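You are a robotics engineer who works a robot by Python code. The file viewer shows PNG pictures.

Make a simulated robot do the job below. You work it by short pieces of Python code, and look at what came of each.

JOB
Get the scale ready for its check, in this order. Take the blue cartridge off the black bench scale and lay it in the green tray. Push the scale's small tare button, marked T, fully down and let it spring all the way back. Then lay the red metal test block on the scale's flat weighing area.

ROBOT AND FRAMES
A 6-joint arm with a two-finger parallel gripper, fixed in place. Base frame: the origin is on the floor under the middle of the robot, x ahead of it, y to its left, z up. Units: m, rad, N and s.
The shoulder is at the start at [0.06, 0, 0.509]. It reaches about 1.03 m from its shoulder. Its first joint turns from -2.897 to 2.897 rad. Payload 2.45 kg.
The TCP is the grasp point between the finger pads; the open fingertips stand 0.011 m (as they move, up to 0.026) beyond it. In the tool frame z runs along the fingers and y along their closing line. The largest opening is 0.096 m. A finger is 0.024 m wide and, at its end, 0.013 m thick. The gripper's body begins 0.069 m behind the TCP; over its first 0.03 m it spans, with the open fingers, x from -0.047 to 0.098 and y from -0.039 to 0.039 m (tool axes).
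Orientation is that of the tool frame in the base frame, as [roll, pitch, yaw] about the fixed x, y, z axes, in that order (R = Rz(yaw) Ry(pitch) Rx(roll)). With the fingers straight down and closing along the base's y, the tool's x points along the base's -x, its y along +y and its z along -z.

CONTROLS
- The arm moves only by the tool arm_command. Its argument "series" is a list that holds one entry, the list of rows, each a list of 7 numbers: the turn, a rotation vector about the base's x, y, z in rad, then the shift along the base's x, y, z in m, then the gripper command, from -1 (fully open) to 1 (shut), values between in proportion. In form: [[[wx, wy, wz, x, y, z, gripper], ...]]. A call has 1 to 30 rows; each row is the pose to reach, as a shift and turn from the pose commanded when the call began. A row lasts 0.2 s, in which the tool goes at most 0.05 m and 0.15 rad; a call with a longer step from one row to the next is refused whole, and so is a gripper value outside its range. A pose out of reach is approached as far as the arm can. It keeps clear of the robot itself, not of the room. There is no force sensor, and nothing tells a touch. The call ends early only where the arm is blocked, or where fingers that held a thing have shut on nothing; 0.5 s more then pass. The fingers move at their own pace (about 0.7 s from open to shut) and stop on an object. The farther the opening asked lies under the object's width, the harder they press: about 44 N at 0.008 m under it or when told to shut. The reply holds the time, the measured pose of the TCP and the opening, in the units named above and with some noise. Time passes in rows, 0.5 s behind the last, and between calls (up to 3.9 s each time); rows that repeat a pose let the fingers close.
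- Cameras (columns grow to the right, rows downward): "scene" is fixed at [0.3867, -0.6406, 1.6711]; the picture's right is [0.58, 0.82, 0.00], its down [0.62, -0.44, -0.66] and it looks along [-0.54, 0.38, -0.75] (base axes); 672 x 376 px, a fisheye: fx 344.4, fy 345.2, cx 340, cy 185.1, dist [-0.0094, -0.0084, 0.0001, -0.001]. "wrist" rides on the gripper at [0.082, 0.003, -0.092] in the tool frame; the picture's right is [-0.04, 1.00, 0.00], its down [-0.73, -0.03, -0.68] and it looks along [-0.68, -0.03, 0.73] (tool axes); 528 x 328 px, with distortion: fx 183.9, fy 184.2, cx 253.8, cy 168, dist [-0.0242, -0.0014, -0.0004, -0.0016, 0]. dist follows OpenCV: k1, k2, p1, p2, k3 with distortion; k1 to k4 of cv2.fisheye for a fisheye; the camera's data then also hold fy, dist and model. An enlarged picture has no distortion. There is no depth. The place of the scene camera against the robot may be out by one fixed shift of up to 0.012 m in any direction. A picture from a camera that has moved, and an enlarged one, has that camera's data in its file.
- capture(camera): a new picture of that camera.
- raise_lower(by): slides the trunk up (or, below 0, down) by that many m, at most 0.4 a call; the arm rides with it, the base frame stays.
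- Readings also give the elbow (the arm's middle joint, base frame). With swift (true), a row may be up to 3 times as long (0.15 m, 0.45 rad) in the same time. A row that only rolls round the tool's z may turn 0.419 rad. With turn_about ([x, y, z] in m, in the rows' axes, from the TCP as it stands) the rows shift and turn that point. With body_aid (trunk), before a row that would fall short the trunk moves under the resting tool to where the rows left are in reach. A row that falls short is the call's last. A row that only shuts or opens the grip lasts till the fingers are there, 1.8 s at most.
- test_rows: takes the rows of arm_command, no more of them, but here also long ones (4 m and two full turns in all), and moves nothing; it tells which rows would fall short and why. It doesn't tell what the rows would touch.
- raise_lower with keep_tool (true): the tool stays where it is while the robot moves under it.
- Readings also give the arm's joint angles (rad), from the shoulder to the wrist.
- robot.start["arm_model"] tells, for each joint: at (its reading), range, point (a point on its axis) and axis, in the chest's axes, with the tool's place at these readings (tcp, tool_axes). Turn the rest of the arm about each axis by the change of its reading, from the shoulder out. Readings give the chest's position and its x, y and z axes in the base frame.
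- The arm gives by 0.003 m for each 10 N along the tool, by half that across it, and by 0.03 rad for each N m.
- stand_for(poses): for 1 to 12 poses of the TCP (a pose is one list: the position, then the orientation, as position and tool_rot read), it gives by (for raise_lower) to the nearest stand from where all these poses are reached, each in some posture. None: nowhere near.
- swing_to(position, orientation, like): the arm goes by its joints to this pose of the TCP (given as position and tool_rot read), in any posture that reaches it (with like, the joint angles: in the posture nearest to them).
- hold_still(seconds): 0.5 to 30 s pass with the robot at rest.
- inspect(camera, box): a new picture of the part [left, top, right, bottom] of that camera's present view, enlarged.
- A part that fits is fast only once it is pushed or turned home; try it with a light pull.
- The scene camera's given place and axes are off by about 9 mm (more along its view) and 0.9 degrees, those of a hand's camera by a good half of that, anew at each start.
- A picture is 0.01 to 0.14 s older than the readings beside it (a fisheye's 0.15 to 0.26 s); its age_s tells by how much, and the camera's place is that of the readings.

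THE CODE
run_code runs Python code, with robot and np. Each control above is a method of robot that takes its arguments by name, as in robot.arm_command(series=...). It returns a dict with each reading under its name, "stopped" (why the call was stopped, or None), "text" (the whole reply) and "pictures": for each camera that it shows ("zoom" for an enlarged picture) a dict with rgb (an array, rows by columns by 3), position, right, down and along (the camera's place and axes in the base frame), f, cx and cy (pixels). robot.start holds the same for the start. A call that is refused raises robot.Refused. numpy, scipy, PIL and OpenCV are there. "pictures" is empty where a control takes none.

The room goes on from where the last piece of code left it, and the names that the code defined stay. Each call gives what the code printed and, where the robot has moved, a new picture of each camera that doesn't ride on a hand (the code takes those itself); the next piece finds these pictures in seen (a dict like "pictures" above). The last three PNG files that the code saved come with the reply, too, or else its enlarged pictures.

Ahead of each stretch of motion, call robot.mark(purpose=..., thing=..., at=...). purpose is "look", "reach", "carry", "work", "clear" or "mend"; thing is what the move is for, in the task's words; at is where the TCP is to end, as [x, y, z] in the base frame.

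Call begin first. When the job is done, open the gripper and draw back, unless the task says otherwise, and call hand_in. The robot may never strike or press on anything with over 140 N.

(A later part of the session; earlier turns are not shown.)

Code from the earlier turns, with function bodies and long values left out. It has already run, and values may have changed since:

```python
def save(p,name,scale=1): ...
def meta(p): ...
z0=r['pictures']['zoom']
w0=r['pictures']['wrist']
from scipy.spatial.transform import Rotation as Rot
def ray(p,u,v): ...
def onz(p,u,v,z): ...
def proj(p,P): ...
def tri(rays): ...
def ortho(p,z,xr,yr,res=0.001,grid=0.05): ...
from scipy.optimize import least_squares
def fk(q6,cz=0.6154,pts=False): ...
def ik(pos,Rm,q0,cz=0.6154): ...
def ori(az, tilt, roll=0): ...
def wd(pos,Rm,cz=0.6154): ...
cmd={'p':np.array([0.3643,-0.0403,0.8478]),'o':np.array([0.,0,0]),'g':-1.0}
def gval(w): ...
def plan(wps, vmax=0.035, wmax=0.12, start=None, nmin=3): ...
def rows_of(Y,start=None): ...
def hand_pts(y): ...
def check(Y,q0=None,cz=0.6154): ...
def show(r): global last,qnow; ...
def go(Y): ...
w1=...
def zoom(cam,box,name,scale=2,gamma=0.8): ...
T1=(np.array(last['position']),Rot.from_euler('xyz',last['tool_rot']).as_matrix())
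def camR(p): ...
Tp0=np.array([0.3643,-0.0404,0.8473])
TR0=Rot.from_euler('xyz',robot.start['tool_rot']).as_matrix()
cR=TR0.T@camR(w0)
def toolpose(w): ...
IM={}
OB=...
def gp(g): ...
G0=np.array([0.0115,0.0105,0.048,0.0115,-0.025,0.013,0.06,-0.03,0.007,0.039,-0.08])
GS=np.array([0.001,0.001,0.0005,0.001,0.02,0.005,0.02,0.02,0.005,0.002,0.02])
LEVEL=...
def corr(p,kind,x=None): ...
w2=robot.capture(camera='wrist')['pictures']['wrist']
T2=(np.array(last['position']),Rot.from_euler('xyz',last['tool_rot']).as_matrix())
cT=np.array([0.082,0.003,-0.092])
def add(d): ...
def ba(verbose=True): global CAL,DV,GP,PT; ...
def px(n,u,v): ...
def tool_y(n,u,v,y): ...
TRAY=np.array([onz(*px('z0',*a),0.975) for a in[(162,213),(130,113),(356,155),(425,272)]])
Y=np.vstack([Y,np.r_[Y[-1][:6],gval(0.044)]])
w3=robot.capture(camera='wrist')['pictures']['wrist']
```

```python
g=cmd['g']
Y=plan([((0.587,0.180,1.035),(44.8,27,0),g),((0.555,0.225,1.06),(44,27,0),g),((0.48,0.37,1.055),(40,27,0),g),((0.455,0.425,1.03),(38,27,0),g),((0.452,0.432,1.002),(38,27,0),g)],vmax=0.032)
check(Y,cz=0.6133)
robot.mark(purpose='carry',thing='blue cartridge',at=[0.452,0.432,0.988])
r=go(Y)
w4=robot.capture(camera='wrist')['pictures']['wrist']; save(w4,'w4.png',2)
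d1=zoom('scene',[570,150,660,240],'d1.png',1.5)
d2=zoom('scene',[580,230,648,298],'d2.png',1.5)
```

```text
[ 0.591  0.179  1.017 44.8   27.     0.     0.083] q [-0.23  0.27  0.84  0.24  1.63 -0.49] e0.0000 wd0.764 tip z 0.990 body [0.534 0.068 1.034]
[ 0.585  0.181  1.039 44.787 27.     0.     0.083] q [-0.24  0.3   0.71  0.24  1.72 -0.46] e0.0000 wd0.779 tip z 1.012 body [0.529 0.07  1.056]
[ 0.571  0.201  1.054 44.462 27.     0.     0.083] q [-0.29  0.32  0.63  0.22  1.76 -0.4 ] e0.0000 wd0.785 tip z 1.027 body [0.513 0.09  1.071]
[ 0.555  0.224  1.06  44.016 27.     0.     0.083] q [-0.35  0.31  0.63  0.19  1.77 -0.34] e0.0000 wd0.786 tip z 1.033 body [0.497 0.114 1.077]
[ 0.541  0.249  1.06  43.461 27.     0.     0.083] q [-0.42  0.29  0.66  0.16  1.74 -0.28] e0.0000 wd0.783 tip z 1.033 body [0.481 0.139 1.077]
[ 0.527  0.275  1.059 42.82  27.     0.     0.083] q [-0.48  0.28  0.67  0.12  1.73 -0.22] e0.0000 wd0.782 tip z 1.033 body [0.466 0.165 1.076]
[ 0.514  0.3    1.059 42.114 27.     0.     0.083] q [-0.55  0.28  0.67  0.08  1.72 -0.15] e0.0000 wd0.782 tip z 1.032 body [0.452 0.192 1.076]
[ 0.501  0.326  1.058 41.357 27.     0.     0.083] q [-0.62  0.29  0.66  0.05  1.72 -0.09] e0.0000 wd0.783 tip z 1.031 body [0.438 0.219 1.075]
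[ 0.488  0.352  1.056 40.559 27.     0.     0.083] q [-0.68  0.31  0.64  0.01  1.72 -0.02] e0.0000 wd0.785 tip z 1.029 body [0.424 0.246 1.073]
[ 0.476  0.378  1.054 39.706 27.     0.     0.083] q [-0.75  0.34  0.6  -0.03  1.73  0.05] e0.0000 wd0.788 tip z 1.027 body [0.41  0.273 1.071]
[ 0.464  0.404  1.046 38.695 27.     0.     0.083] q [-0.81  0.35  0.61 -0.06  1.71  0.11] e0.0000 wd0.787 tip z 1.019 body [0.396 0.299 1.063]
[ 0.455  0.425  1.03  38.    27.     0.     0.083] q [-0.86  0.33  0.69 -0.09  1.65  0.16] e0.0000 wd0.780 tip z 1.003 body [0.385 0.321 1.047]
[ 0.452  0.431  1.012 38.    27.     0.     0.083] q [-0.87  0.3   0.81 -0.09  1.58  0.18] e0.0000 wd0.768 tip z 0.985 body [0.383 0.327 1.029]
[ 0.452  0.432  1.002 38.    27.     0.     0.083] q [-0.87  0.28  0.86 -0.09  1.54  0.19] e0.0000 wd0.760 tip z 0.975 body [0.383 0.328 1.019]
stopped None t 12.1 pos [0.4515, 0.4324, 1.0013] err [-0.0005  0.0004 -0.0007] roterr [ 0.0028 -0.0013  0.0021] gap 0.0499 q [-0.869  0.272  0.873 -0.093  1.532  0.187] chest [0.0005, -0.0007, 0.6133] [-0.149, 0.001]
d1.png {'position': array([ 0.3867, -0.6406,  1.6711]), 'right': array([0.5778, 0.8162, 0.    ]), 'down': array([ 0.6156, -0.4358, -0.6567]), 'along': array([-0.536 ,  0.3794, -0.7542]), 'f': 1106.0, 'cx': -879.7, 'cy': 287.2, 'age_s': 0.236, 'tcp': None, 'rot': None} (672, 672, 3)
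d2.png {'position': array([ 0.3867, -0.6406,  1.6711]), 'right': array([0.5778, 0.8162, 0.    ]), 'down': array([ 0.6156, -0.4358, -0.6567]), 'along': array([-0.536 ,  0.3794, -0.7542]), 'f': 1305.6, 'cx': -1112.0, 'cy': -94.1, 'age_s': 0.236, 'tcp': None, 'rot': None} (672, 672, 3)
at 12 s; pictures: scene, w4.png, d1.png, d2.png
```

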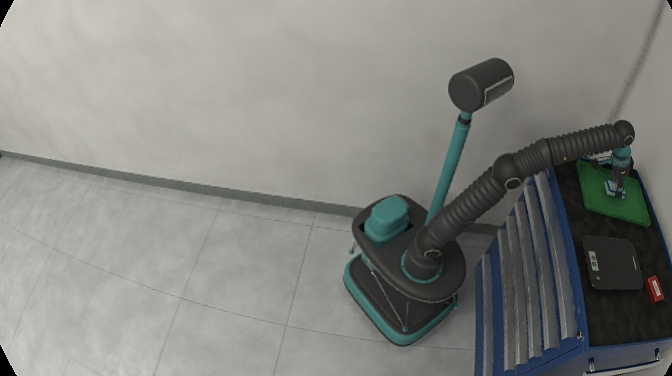

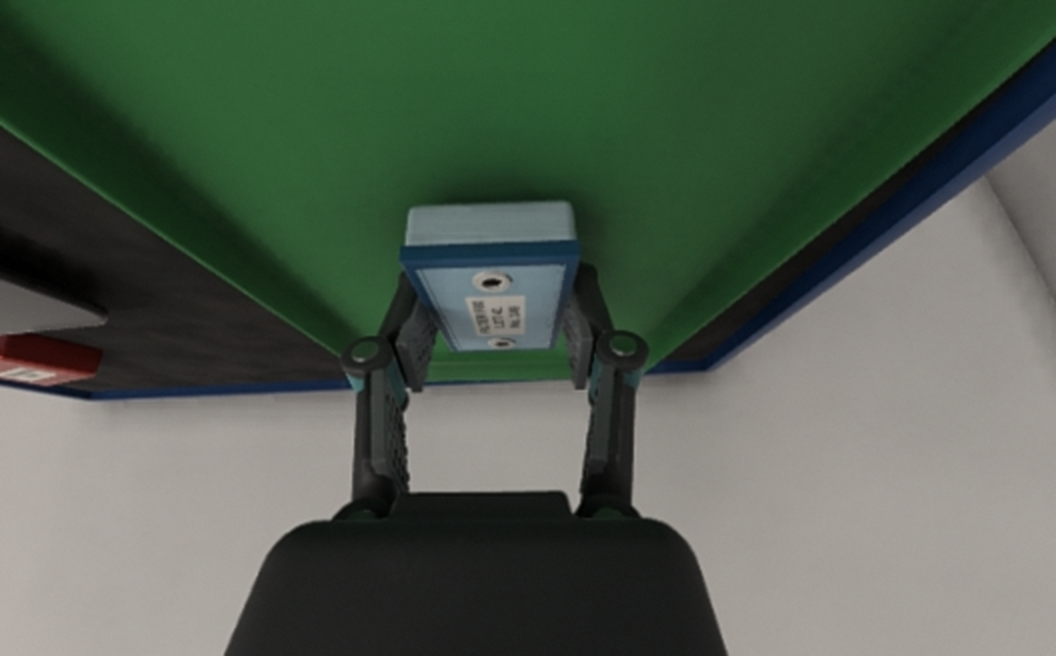

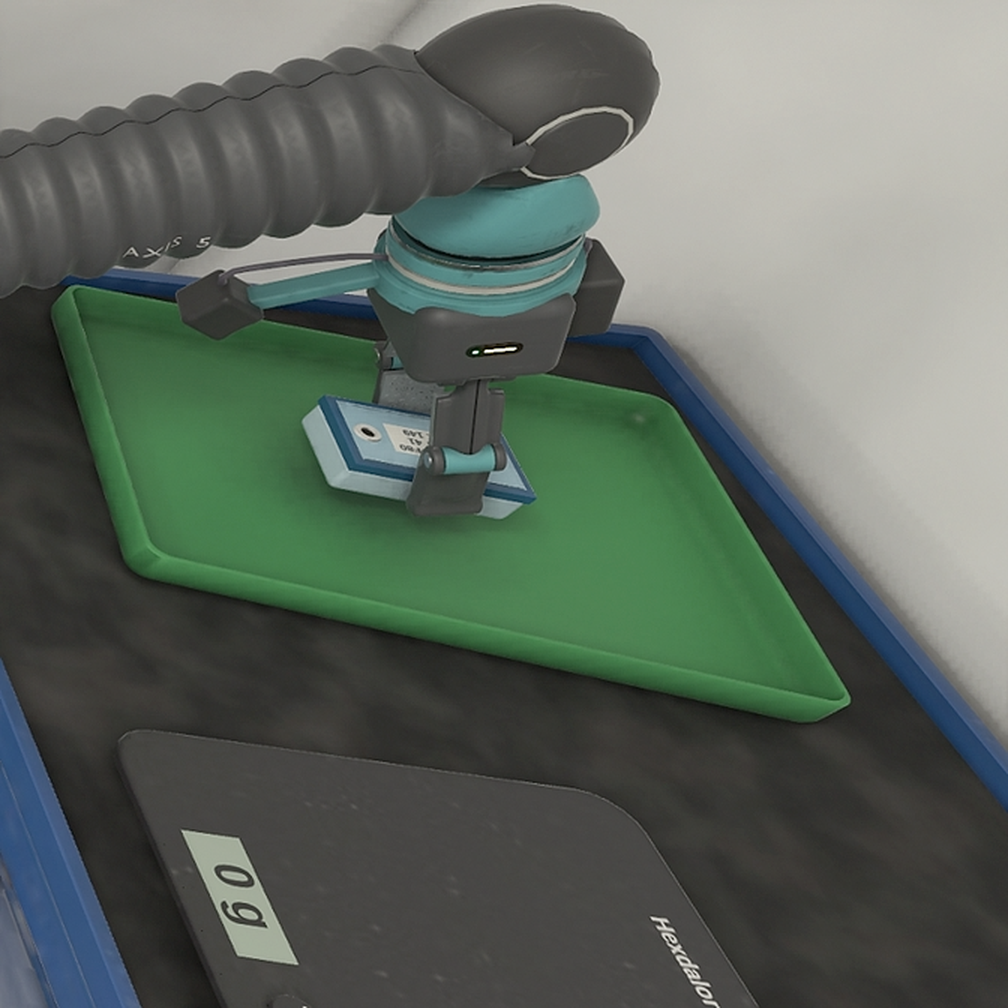

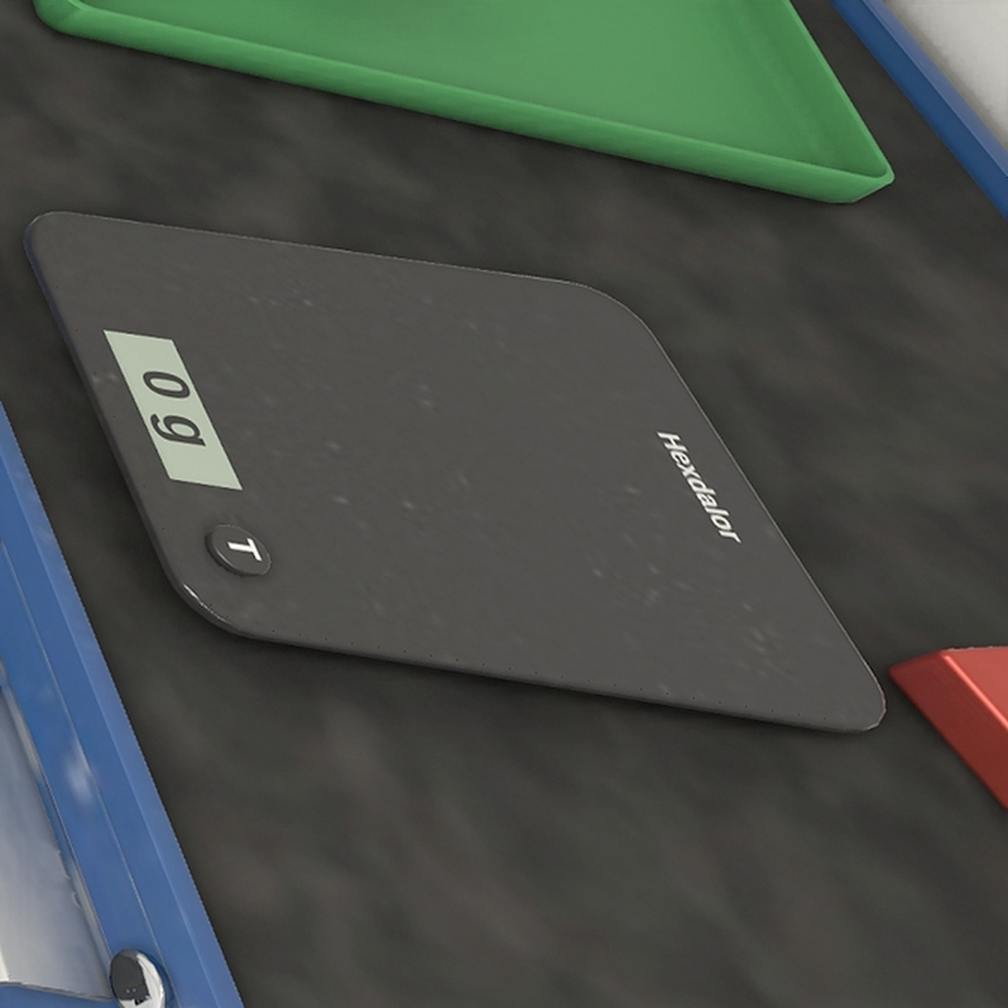

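```python
d3=zoom('wrist',[0,148,92,205],'d3.png',gamma=0.6)
d4=zoom('wrist',[300,140,400,202],'d4.png',gamma=0.6)
d5=zoom('scene',[618,155,658,195],'d5.png',1.5)
```

```text
d3.png {'position': array([0.3605, 0.3664, 1.045 ]), 'right': array([-0.5882,  0.8085,  0.0193]), 'down': array([0.2895, 0.1883, 0.9384]), 'along': array([ 0.7551,  0.5576, -0.3448]), 'f': 940.3, 'cx': 1368.4, 'cy': 117.3, 'age_s': 0.034, 'tcp': None, 'rot': None} (328, 528, 3)
d4.png {'position': array([0.3605, 0.3664, 1.045 ]), 'right': array([-0.5882,  0.8085,  0.0193]), 'down': array([0.2895, 0.1883, 0.9384]), 'along': array([ 0.7551,  0.5576, -0.3448]), 'f': 941.2, 'cx': -237.0, 'cy': 148.1, 'age_s': 0.034, 'tcp': None, 'rot': None} (328, 528, 3)
d5.png {'position': array([ 0.3867, -0.6406,  1.6711]), 'right': array([0.5778, 0.8162, 0.    ]), 'down': array([ 0.6156, -0.4358, -0.6567]), 'along': array([-0.536 ,  0.3794, -0.7542]), 'f': 2192.6, 'cx': -2329.6, 'cy': 430.8, 'age_s': 0.236, 'tcp': None, 'rot': None} (672, 672, 3)
at 12 s; pictures: d3.png, d4.png, d5.png
```

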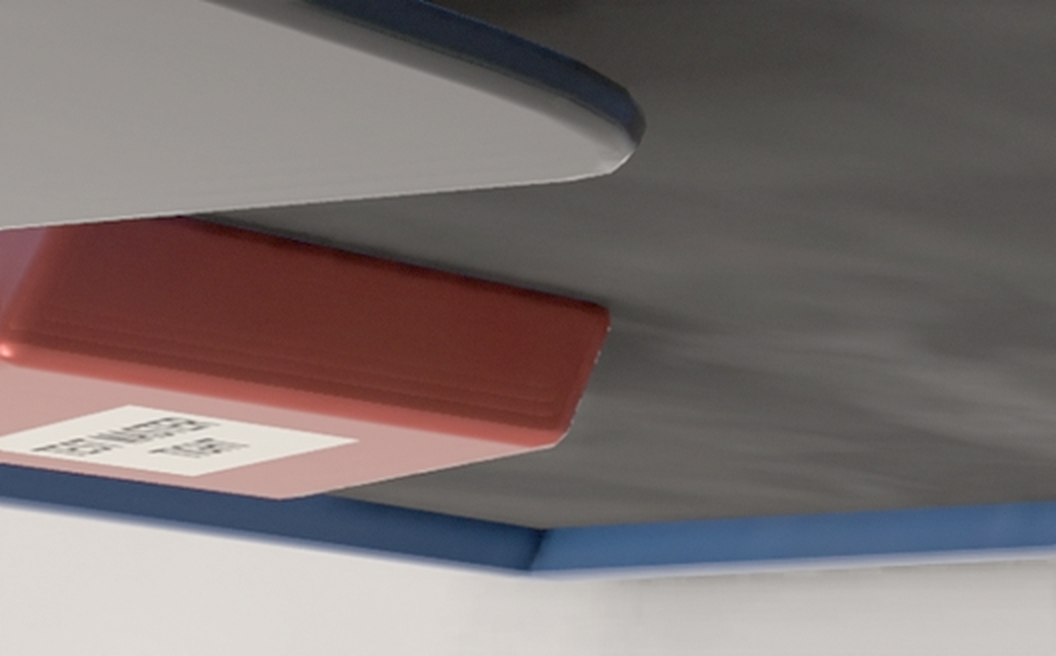

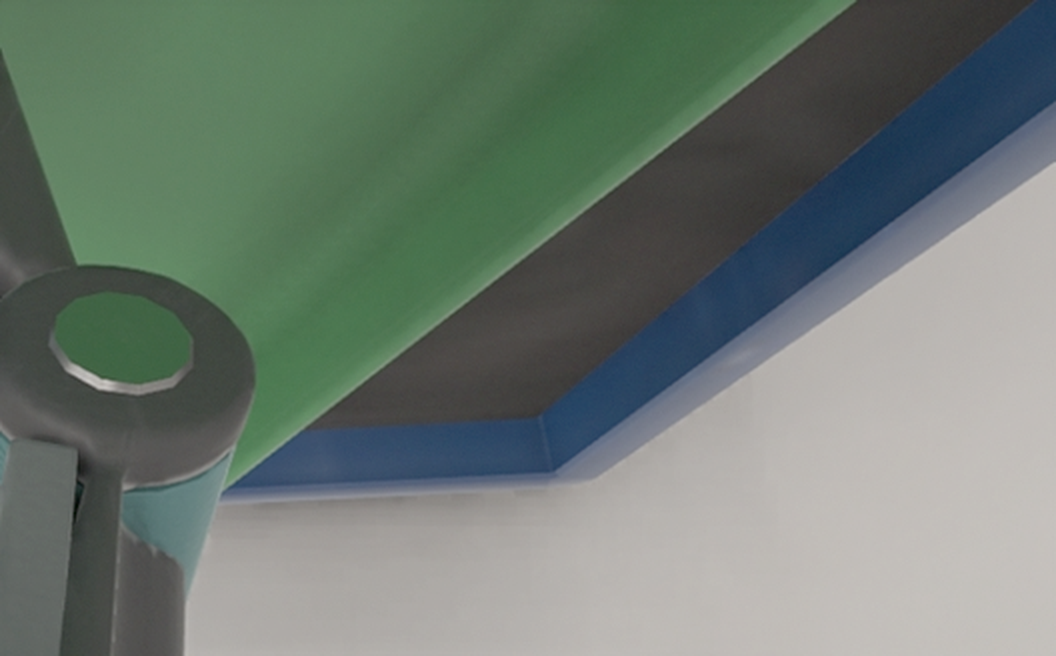

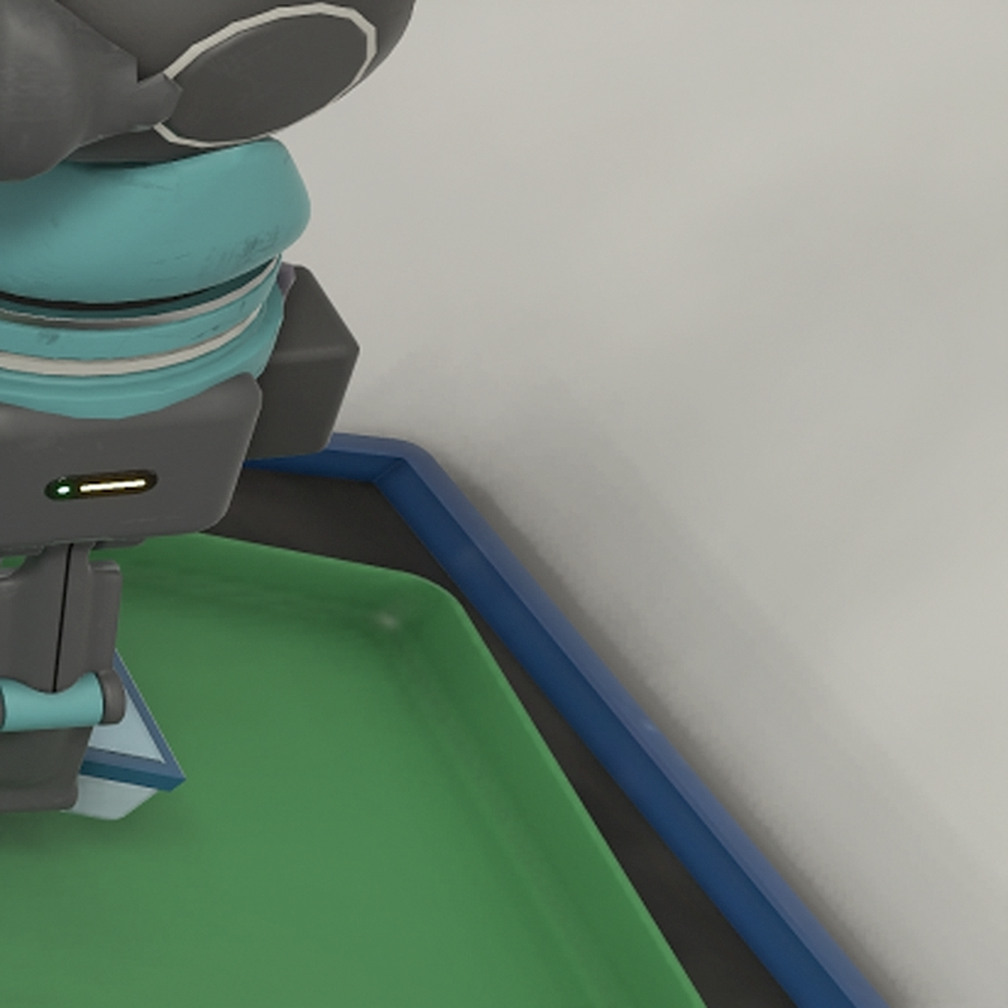

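```python
for n,s,k,w in[('d1',1.5,'s',w4),('d2',1.5,'s',w4),('d3',2,'w',w4),('d4',2,'w',w4),('d5',1.5,'s',w4),('c1',2,'w',w3),('c2',1.5,'s',w3)]: IM[n]=(globals()[n],s,k,w)
add({'bNL':('d3',127,405),'bFL':('d3',360,440),'bFR':('d3',200,476),'BFL':('d3',560,448,4),'BFR':('d3',285,500,4),'@led':('d1',475,352),'@led2':('d1',517,348),'mat':('d4',541,417),'rim':('d4',552,471)})
add({'mat':('d5',374,482),'rim':('d5',405,458),'@led':('c2',492,428),'@led2':('c2',549,427)})
add({'cNL2':('c1',791,180,2),'cNR2':('c1',196,201,2),'hN2':('c1',501,271),'cFR2':('c1',370,499,2)})
add({'cNL2':('c2',245,397),'cNR2':('c2',306,517),'hN2':('c2',313,457),'cFR2':('c2',540,546)})
ba()
```

```text
cost 51.154490317006 cal [ 0.0111 -0.0054 -0.0014 -0.0128 -0.0108  0.0042  0.0047  0.0012 -0.006
  0.0135 -0.0061 -0.0053] g [ 0.0118  0.0107  0.0483  0.0114 -0.0316  0.013   0.0598 -0.0358  0.0068
  0.0389 -0.1036]
[[ 0.0015 -0.0006 -0.0004 -0.0003  0.0015 -0.0003]
 [-0.0003 -0.0003  0.0005  0.0013 -0.0017  0.0005]
 [-0.0012  0.0011  0.0006  0.0006 -0.0005  0.0008]
 [ 0.0008 -0.0001 -0.0003 -0.001   0.0018 -0.0018]
 [-0.0008 -0.0001 -0.0004  0.0006 -0.0002  0.    ]]
[('h6', 'z2', 1.9), ('@tLm', 'a4', 2.2), ('@tRp', 'a5', 2.7), ('@tRm', 'a5', 2.7), ('@pLp', 'a4', 1.9), ('@pLm', 'a4', 1.9), ('@pRp', 'a5', 2.3)]
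dNL [0.4922 0.1233 0.9761] [0.0009 0.001  0.0013]
dFL [0.5092 0.1403 0.976 ] [0.0009 0.001  0.0013]
dFR [0.5517 0.0977 0.976 ] [0.001  0.001  0.0013]
dNR [0.5347 0.0807 0.9761] [0.001  0.0009 0.0013]
hN [0.5756 0.1639 0.997 ] [0.0012 0.0012 0.0014]
hF [0.6151 0.2032 0.9968] [0.0014 0.0014 0.0014]
lNL [0.5762 0.1787 0.9961] [0.0011 0.0012 0.0013]
lFL [0.6015 0.2038 0.9962] [0.0013 0.0013 0.0013]
lFR [0.6156 0.1895 0.9962] [0.0013 0.0013 0.0013]
lNR [0.5901 0.1644 0.9961] [0.0012 0.0012 0.0013]
cNL [0.5496 0.1737 0.9956] [0.001  0.0011 0.0013]
cFL [0.6063 0.2303 0.9956] [0.0013 0.0015 0.0013]
cFR [0.642  0.1946 0.9955] [0.0014 0.0014 0.0013]
cNR [0.5856 0.1382 0.9955] [0.0011 0.0011 0.0013]
Tx [0.5634 0.0744 0.9787] [0.0011 0.001  0.0013]
Tf [0.5575 0.0689 0.9787] [0.001  0.0009 0.0013]
bNL [0.7344 0.2333 0.9781] [0.0016 0.0016 0.0015]
bFL [0.7453 0.2503 0.9781] [0.0016 0.0017 0.0015]
bFR [0.7884 0.2237 0.9779] [0.0018 0.0018 0.0015]
bNR [0.7769 0.2073 0.9779] [0.0018 0.0018 0.0015]
BNL [0.7149 0.2284 0.9768] [0.0017 0.0017 0.0016]
BFL [0.7403 0.2698 0.9769] [0.0017 0.0018 0.0015]
BFR [0.8061 0.2282 0.9769] [0.002  0.0019 0.0016]
BNR [0.7802 0.1873 0.9768] [0.002  0.0018 0.0016]
BNRb [0.7821 0.1881 0.9568] [0.0029 0.0023 0.0021]
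lock [ 0.6161 -0.0753  0.941 ] [0.0042 0.0021 0.0039]
cabFL [0.4989 0.6948 0.9625] [0.0041 0.0181 0.0062]
h6 [ 0.5967 -0.0995  0.9193] [0.0044 0.0029 0.005 ]
h5 [ 0.5962 -0.1003  0.8223] [0.0046 0.0033 0.0066]
h1 [ 0.5966 -0.102   0.3316] [0.0065 0.004  0.0134]
h2 [ 0.595 -0.102  0.542] [0.0056 0.0031 0.0082]
h3 [ 0.5944 -0.1008  0.6391] [0.0053 0.0028 0.0062]
h4 [ 0.5955 -0.1     0.734 ] [0.0052 0.0026 0.0046]
trNR [0.4096 0.277  0.9759] [0.0023 0.0091 0.0058]
trNL [0.2885 0.4278 0.9808] [0.0058 0.0362 0.0153]
trFL [0.5201 0.6124 0.9757] [0.0057 0.026  0.0083]
mat [0.4972 0.6774 0.957 ] [0.0022 0.0042 0.0021]
rim [0.4977 0.6783 0.966 ] [0.0022 0.0041 0.002 ]
cNL2 [0.5497 0.1722 0.9962] [0.0016 0.0025 0.0022]
cNR2 [0.586  0.137  0.9957] [0.0015 0.0013 0.0016]
hN2 [0.5761 0.1629 0.9971] [0.0015 0.0016 0.0017]
cFR2 [0.6418 0.1934 0.9961] [0.0017 0.0016 0.0015]
at 12 s; pictures: none, as the robot has not moved
```

```python
robot.mark(purpose='carry',thing='blue cartridge',at=[0.452,0.432,0.9885])
Y=np.array([[0.452,0.432,z,38,27,0,g] for z in(0.995,0.990,0.9885)])
r=go(Y)
e0=zoom('scene',[595,168,640,213],'e0.png',1.5)
robot.mark(purpose='clear',thing='blue cartridge',at=[0.452,0.432,0.9885])
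r=go(np.array([[0.452,0.432,0.9885,38,27,0,gval(0.072)]]))
e1=zoom('scene',[595,168,640,213],'e1.png',1.5)
e2=zoom('wrist',[175,100,325,200],'e2.png')
pts=np.array([onz(*px('b2',u,v),0.9785) for u,v in[(92,165),(110,225),(160,283),(225,305),(270,280),(280,240),(250,180),(200,135),(145,118),(108,130)]])
A=np.c_[2*pts[:,:2],np.ones(len(pts))];s=np.linalg.lstsq(A,(pts[:,:2]**2).sum(1),rcond=None)[0];print(s[:2],np.sqrt(s[2]+s[0]**2+s[1]**2))
BT=np.r_[s[:2],0.9786]
```

```text
stopped None t 12.8 pos [0.4523, 0.4312, 0.9913] err [ 0.0003 -0.0008  0.0028] roterr [ 0.0022 -0.0005  0.0021] gap 0.0499 q [-0.867  0.257  0.923 -0.091  1.497  0.188] chest [0.0004, -0.0008, 0.6134] [-0.149, 0.001]
e0.png {'position': array([ 0.3867, -0.6406,  1.6711]), 'right': array([0.5778, 0.8162, 0.    ]), 'down': array([ 0.6156, -0.4358, -0.6567]), 'along': array([-0.536 ,  0.3794, -0.7542]), 'f': 2279.0, 'cx': -2107.8, 'cy': 285.9, 'age_s': 0.22, 'tcp': None, 'rot': None} (672, 672, 3)
stopped None t 13.6 pos [0.4543, 0.4338, 0.989] err [0.0023 0.0018 0.0005] roterr [ 0.0022 -0.0005  0.0021] gap 0.0719 q [-0.869  0.258  0.929 -0.093  1.492  0.188] chest [0.0005, -0.0006, 0.6132] [-0.149, 0.001]
e1.png {'position': array([ 0.3867, -0.6406,  1.6711]), 'right': array([0.5778, 0.8162, 0.    ]), 'down': array([ 0.6156, -0.4358, -0.6567]), 'along': array([-0.536 ,  0.3794, -0.7542]), 'f': 2279.0, 'cx': -2107.8, 'cy': 285.9, 'age_s': 0.22, 'tcp': None, 'rot': None} (672, 672, 3)
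e2.png {'position': array([0.3603, 0.3651, 1.0335]), 'right': array([-0.5878,  0.8088,  0.0189]), 'down': array([0.29  , 0.1889, 0.9382]), 'along': array([ 0.7552,  0.557 , -0.3455]), 'f': 600.5, 'cx': 275.9, 'cy': 223.4, 'age_s': 0.052, 'tcp': None, 'rot': None} (328, 528, 3)
[0.5609 0.0705] 0.00874901834560834
at 14 s; pictures: scene, e0.png, e1.png, e2.png
```

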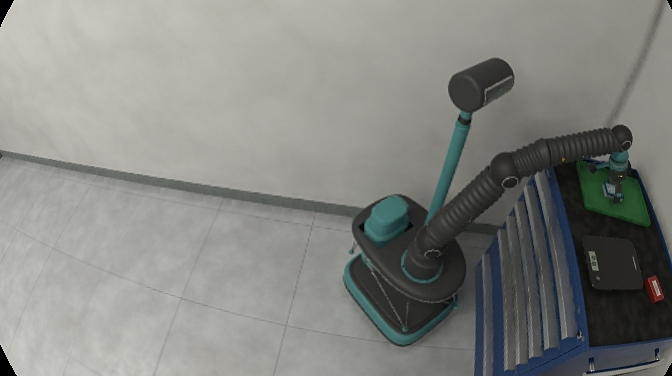

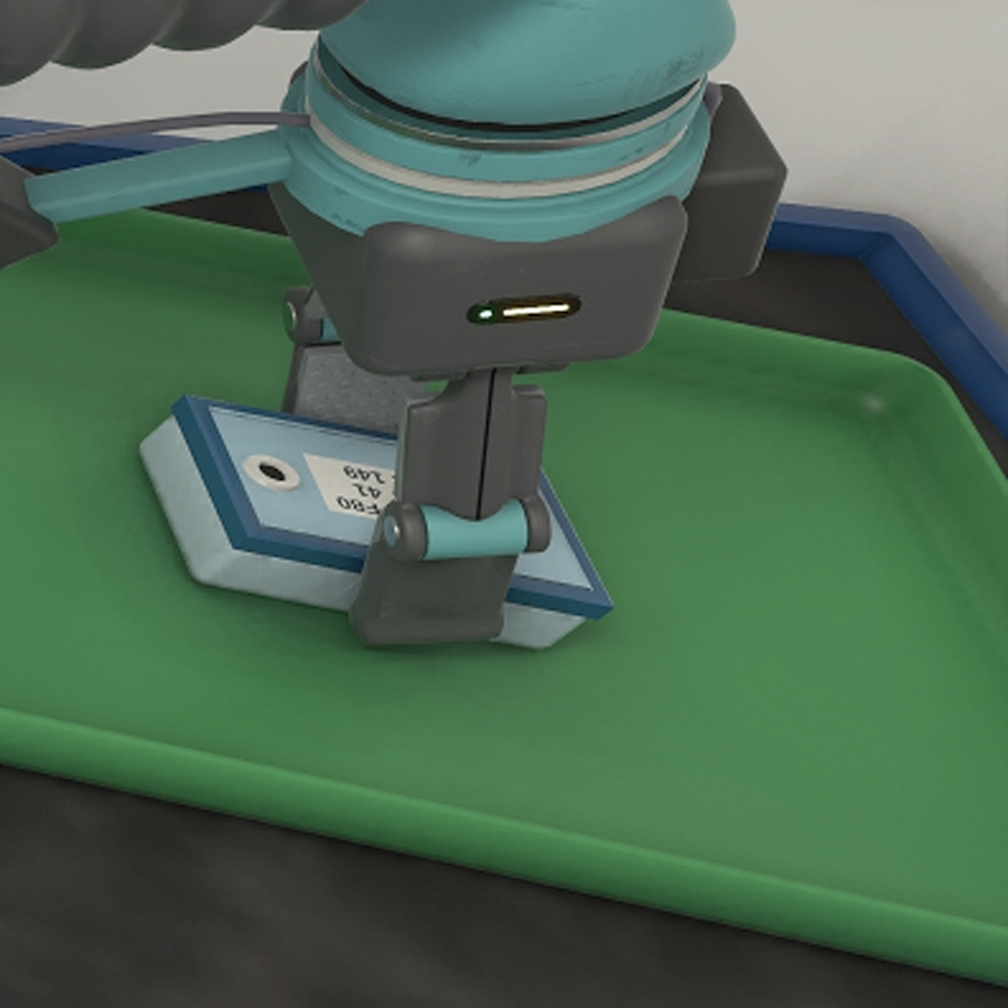

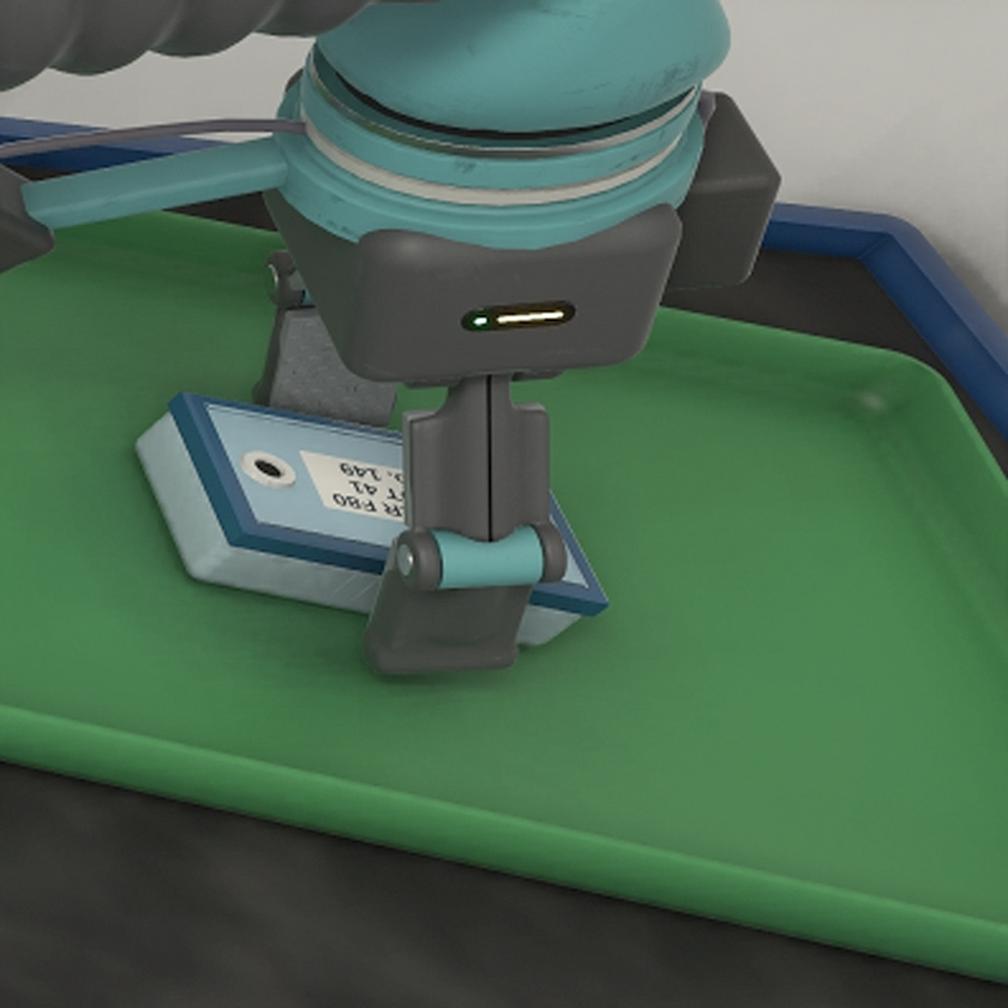

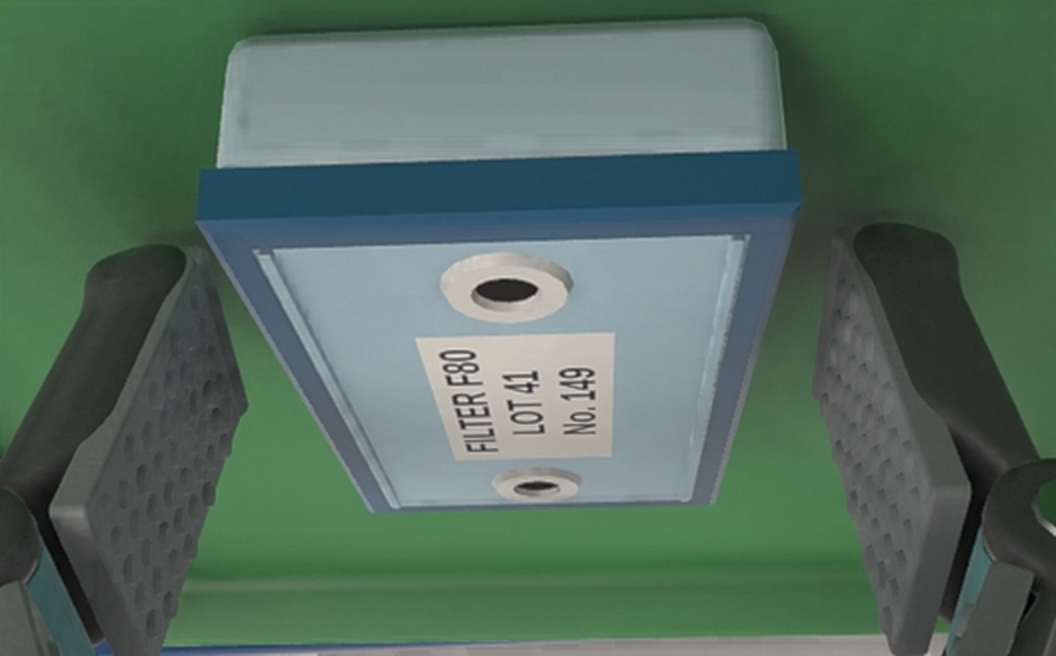

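```python
oB=(45,20,0);ctip=np.array([0.011,0,0.026]);PB=BT-ori(*oB)@ctip;print(PB)
g=cmd['g']
Y=plan([((0.444,0.423,1.025),(38,27,0),g),((0.448,0.385,1.055),(39,26.5,0),g),((0.51,0.19,1.062),(43,23,0),1),((PB[0]-0.004,PB[1]+0.008,1.042),oB,1),(PB+[0,0,0.009],oB,1)],vmax=0.036)
check(Y,cz=0.6133)
robot.mark(purpose='reach',thing='tare button',at=[float(a) for a in PB])
r=go(Y)
w5=robot.capture(camera='wrist')['pictures']['wrist']; save(w5,'w5.png',2);print(toolpose(w5)[0])
f1=zoom('wrist',[203,95,291,150],'f1.png',gamma=0.6)
f2=zoom('scene',[582,252,622,292],'f2.png',1.5,gamma=0.6)
```

```text
[0.562  0.0715 1.0068]
[ 0.448  0.431  1.001 38.    27.     0.    -0.5  ] q [-0.87  0.27  0.88 -0.1   1.53  0.19] e0.0000 wd0.758 tip z 0.975 body [0.379 0.327 1.018]
[ 0.444  0.422  1.026 38.003 26.999  0.    -0.5  ] q [-0.87  0.29  0.77 -0.09  1.62  0.18] e0.0000 wd0.772 tip z 1.000 body [0.375 0.318 1.043]
[ 0.446  0.399  1.05  38.625 26.703  0.    -0.5  ] q [-0.83  0.3   0.67 -0.07  1.71  0.13] e0.0000 wd0.782 tip z 1.023 body [0.378 0.294 1.068]
[ 0.451  0.366  1.057 39.435 26.223  0.    -0.454] q [-0.77  0.26  0.72 -0.04  1.71  0.07] e0.0000 wd0.777 tip z 1.030 body [0.385 0.261 1.075]
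[ 0.459  0.334  1.059 40.154 25.708  0.    -0.216] q [-0.7   0.21  0.77  0.    1.71 -0.  ] e0.0000 wd0.772 tip z 1.032 body [0.394 0.228 1.078]
[ 0.469  0.301  1.06  40.825 25.167  0.     0.119] q [-0.62  0.19  0.8   0.04  1.72 -0.08] e0.0000 wd0.769 tip z 1.033 body [0.405 0.195 1.081]
[ 0.48   0.27   1.061 41.464 24.598  0.     0.47 ] q [-0.54  0.17  0.81  0.08  1.74 -0.16] e0.0000 wd0.767 tip z 1.034 body [0.418 0.162 1.083]
[ 0.492  0.238  1.062 42.081 23.996  0.     0.775] q [-0.45  0.17  0.81  0.12  1.76 -0.24] e0.0000 wd0.767 tip z 1.035 body [0.431 0.13  1.085]
[ 0.504  0.206  1.062 42.688 23.353  0.     0.969] q [-0.37  0.18  0.8   0.15  1.78 -0.32] e0.0000 wd0.769 tip z 1.035 body [0.444 0.098 1.086]
[ 0.516  0.175  1.062 43.298 22.624  0.     1.   ] q [-0.29  0.19  0.77  0.18  1.82 -0.39] e0.0000 wd0.771 tip z 1.035 body [0.457 0.066 1.088]
[ 0.529  0.144  1.059 43.928 21.716  0.     1.   ] q [-0.21  0.22  0.74  0.21  1.85 -0.47] e0.0000 wd0.775 tip z 1.033 body [0.472 0.035 1.087]
[ 0.542  0.113  1.055 44.528 20.777  0.     1.   ] q [-0.14  0.25  0.71  0.23  1.88 -0.54] e0.0000 wd0.778 tip z 1.028 body [0.487 0.004 1.084]
[ 0.556  0.084  1.045 44.978 20.037  0.     1.   ] q [-0.07  0.27  0.71  0.24  1.89 -0.61] e0.0000 wd0.778 tip z 1.018 body [ 0.502 -0.025  1.076]
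[ 0.561  0.074  1.027 45.    20.     0.     1.   ] q [-0.04  0.23  0.82  0.24  1.82 -0.65] e0.0000 wd0.766 tip z 1.000 body [ 0.507 -0.036  1.058]
[ 0.562  0.071  1.016 45.    20.     0.     1.   ] q [-0.04  0.21  0.88  0.24  1.78 -0.66] e0.0000 wd0.758 tip z 0.989 body [ 0.508 -0.038  1.047]
stopped None t 17.2 pos [0.5647, 0.0719, 1.0156] err [ 0.0027  0.0004 -0.0002] roterr [-0.0045 -0.0016  0.0006] gap 0.0002 q [-0.042  0.222  0.866  0.237  1.787 -0.663] chest [0.0005, -0.0008, 0.6133] [-0.149, 0.001]
[0.565  0.0733 1.0147]
f1.png {'position': array([ 0.4863, -0.0012,  1.0736]), 'right': array([-0.6811,  0.7322,  0.0109]), 'down': array([0.3431, 0.3058, 0.8882]), 'along': array([ 0.6469,  0.6086, -0.4595]), 'f': 1091.3, 'cx': 304.0, 'cy': 434.7, 'age_s': 0.036, 'tcp': None, 'rot': None} (328, 528, 3)
f2.png {'position': array([ 0.3867, -0.6406,  1.6711]), 'right': array([0.5778, 0.8162, 0.    ]), 'down': array([ 0.6156, -0.4358, -0.6567]), 'along': array([-0.536 ,  0.3794, -0.7542]), 'f': 2426.0, 'cx': -2111.6, 'cy': -481.4, 'age_s': 0.238, 'tcp': None, 'rot': None} (672, 672, 3)
at 17 s; pictures: scene, w5.png, f1.png, f2.png
```

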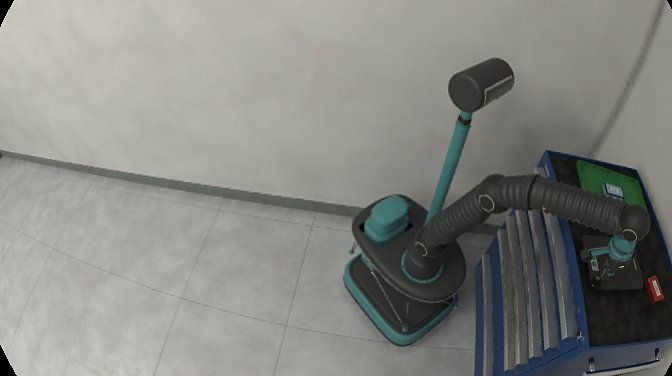

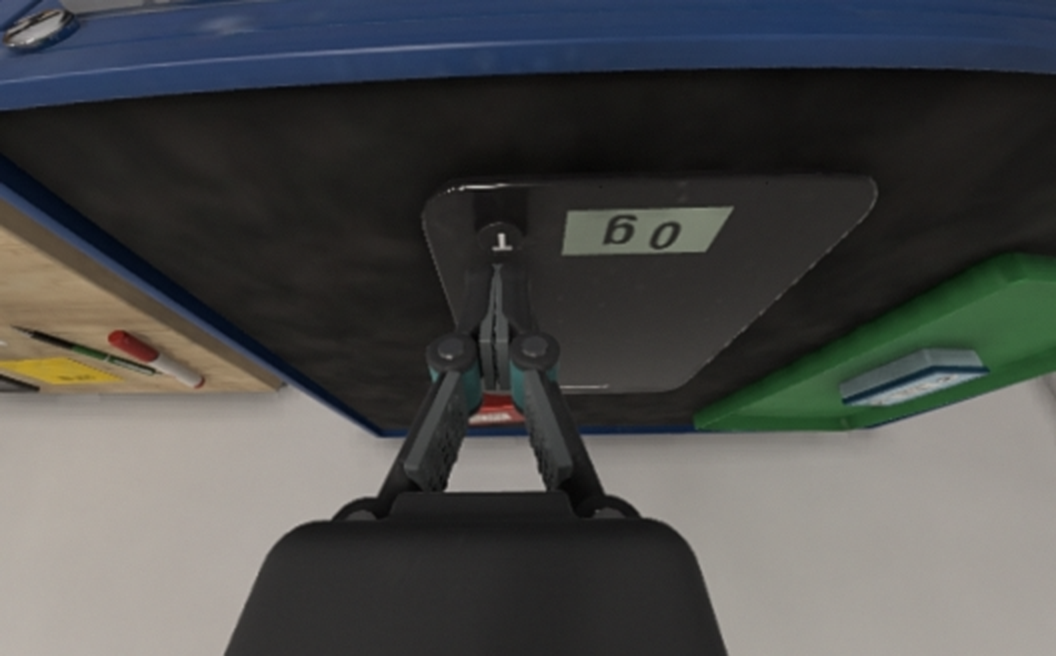

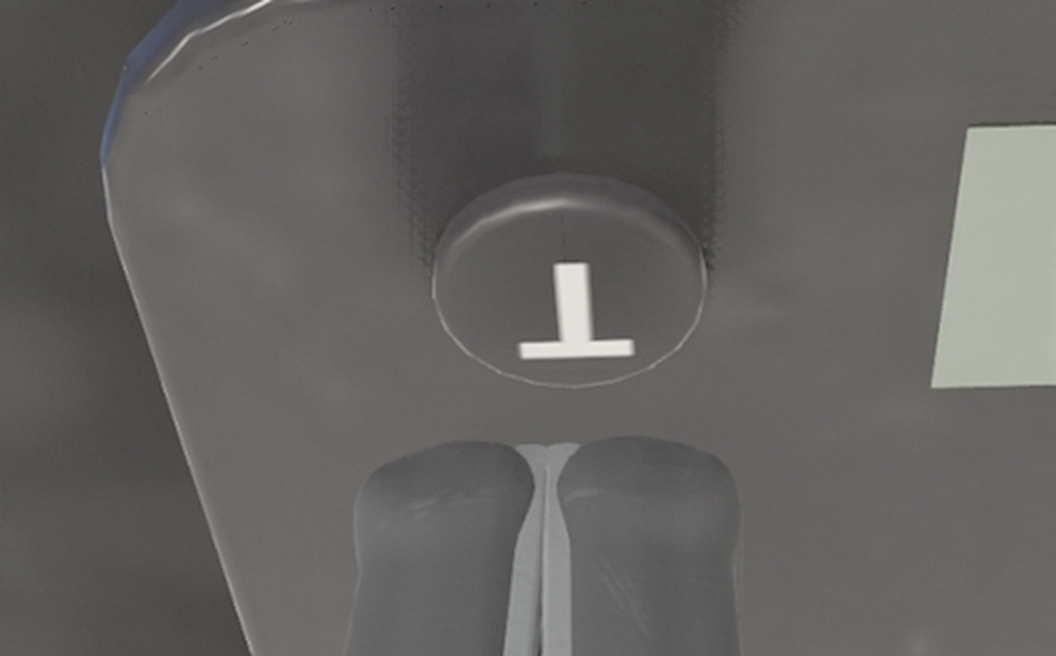

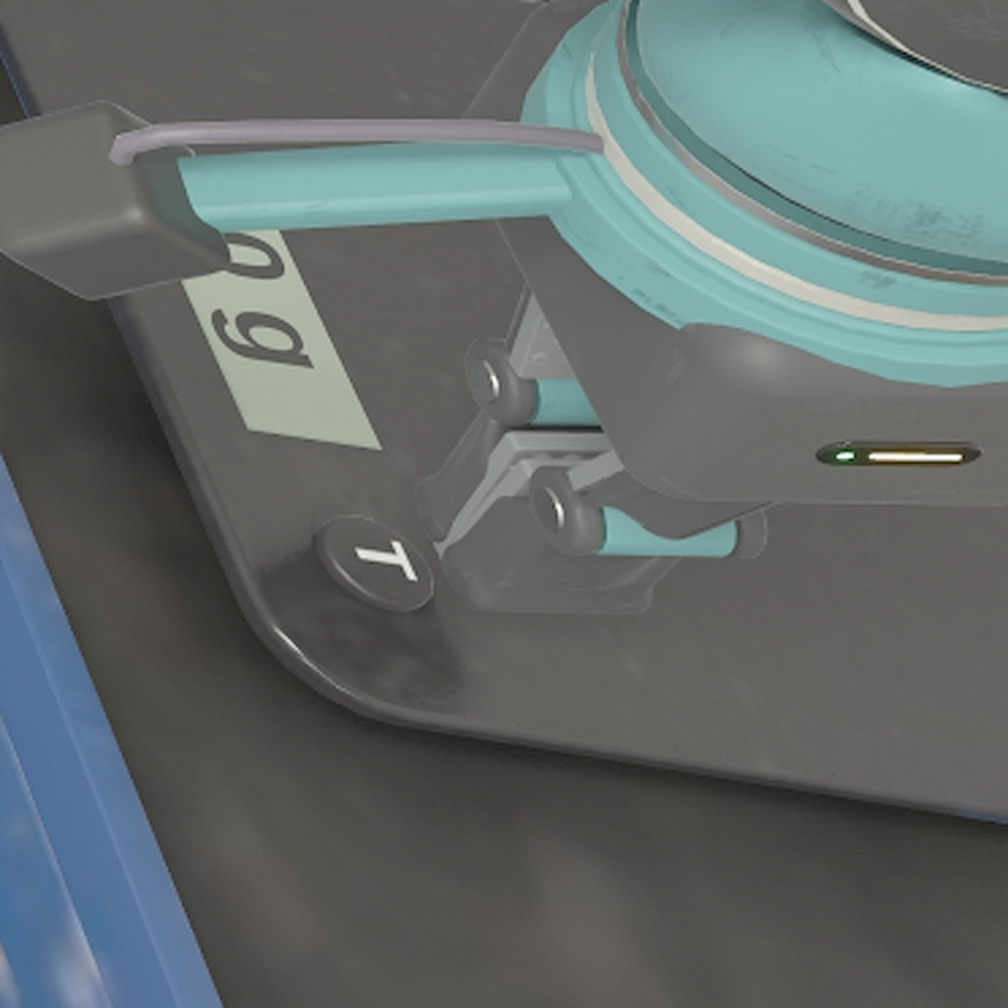

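```python
for n,s,k,w in[('f1',2,'w',w5),('f2',1.5,'s',w5)]: IM[n]=(globals()[n],s,k,w)
def t2(a,b): return tri([ray(*px(*a)),ray(*px(*b))])
tip=t2(('f1',547,445),('f2',438,552));tx=t2(('f1',577,349),('f2',403,560));tf=t2(('f1',571,263),('f2',358,555));dd=t2(('f1',931,388),('f2',383,450));dn=t2(('f1',968,127),('f2',247,428))
for a in(tip,tx,tf,dd,dn):print(a)
bc=tf[0]+(BT-PT['Tf']);print(bc,tip[0]-bc)
t,R=toolpose(w5);print(R.T@(tip[0]-t))
```

```text
(array([0.564 , 0.0722, 0.9872]), [0.0005572256901325379, 0.0005572256901324286])
(array([0.563 , 0.0738, 0.9788]), [0.0004957117294325444, 0.0004957117294325177])
(array([0.5577, 0.0685, 0.9783]), [0.00046078403717755167, 0.00046078403717744856])
(array([0.5516, 0.0971, 0.9758]), [0.0005704282847805902, 0.0005704282847806614])
(array([0.5338, 0.0787, 0.9777]), [0.0004477644020392761, 0.00044776440203936005])
[0.5611 0.07   0.9782] [0.0029 0.0022 0.009 ]
[0.0107 0.0001 0.0254]
at 17 s; pictures: none, as the robot has not moved
```

```python
P=cmd['p'].copy();Ph=P+[-0.002,-0.0015,0]
Y=np.array([np.r_[P+[-0.002*a,-0.0015*a,-dz],oB,1] for a,dz in[(0.6,0.003),(1,0.0065),(1,0.009),(1,0.011),(1,0.0125),(1,0.0133)]])
robot.mark(purpose='work',thing='tare button',at=[float(a) for a in Y[-1][:3]])
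r=go(Y)
w6=robot.capture(camera='wrist')['pictures']['wrist']; save(w6,'w6.png',2);print(toolpose(w6)[0])
g1=zoom('wrist',[203,95,291,150],'g1.png',gamma=0.6)
g2=zoom('scene',[582,252,622,292],'g2.png',1.5,gamma=0.6)
```

```text
stopped None t 18.5 pos [0.561, 0.0696, 1.0055] err [ 0.001  -0.0004  0.003 ] roterr [-0.0043 -0.0071 -0.0008] gap 0.0002 q [-0.037  0.182  0.953  0.236  1.735 -0.679] chest [0.0005, -0.0008, 0.6134] [-0.149, 0.001]
[0.5605 0.0704 1.0042]
g1.png {'position': array([ 0.4814, -0.0039,  1.0627]), 'right': array([-0.6797,  0.7335,  0.0073]), 'down': array([0.3394, 0.3057, 0.8896]), 'along': array([ 0.6502,  0.6071, -0.4568]), 'f': 1091.3, 'cx': 304.0, 'cy': 434.7, 'age_s': 0.054, 'tcp': None, 'rot': None} (328, 528, 3)
g2.png {'position': array([ 0.3867, -0.6406,  1.6711]), 'right': array([0.5778, 0.8162, 0.    ]), 'down': array([ 0.6156, -0.4358, -0.6567]), 'along': array([-0.536 ,  0.3794, -0.7542]), 'f': 2426.0, 'cx': -2111.6, 'cy': -481.4, 'age_s': 0.222, 'tcp': None, 'rot': None} (672, 672, 3)
at 19 s; pictures: scene, w6.png, g1.png, g2.png
```

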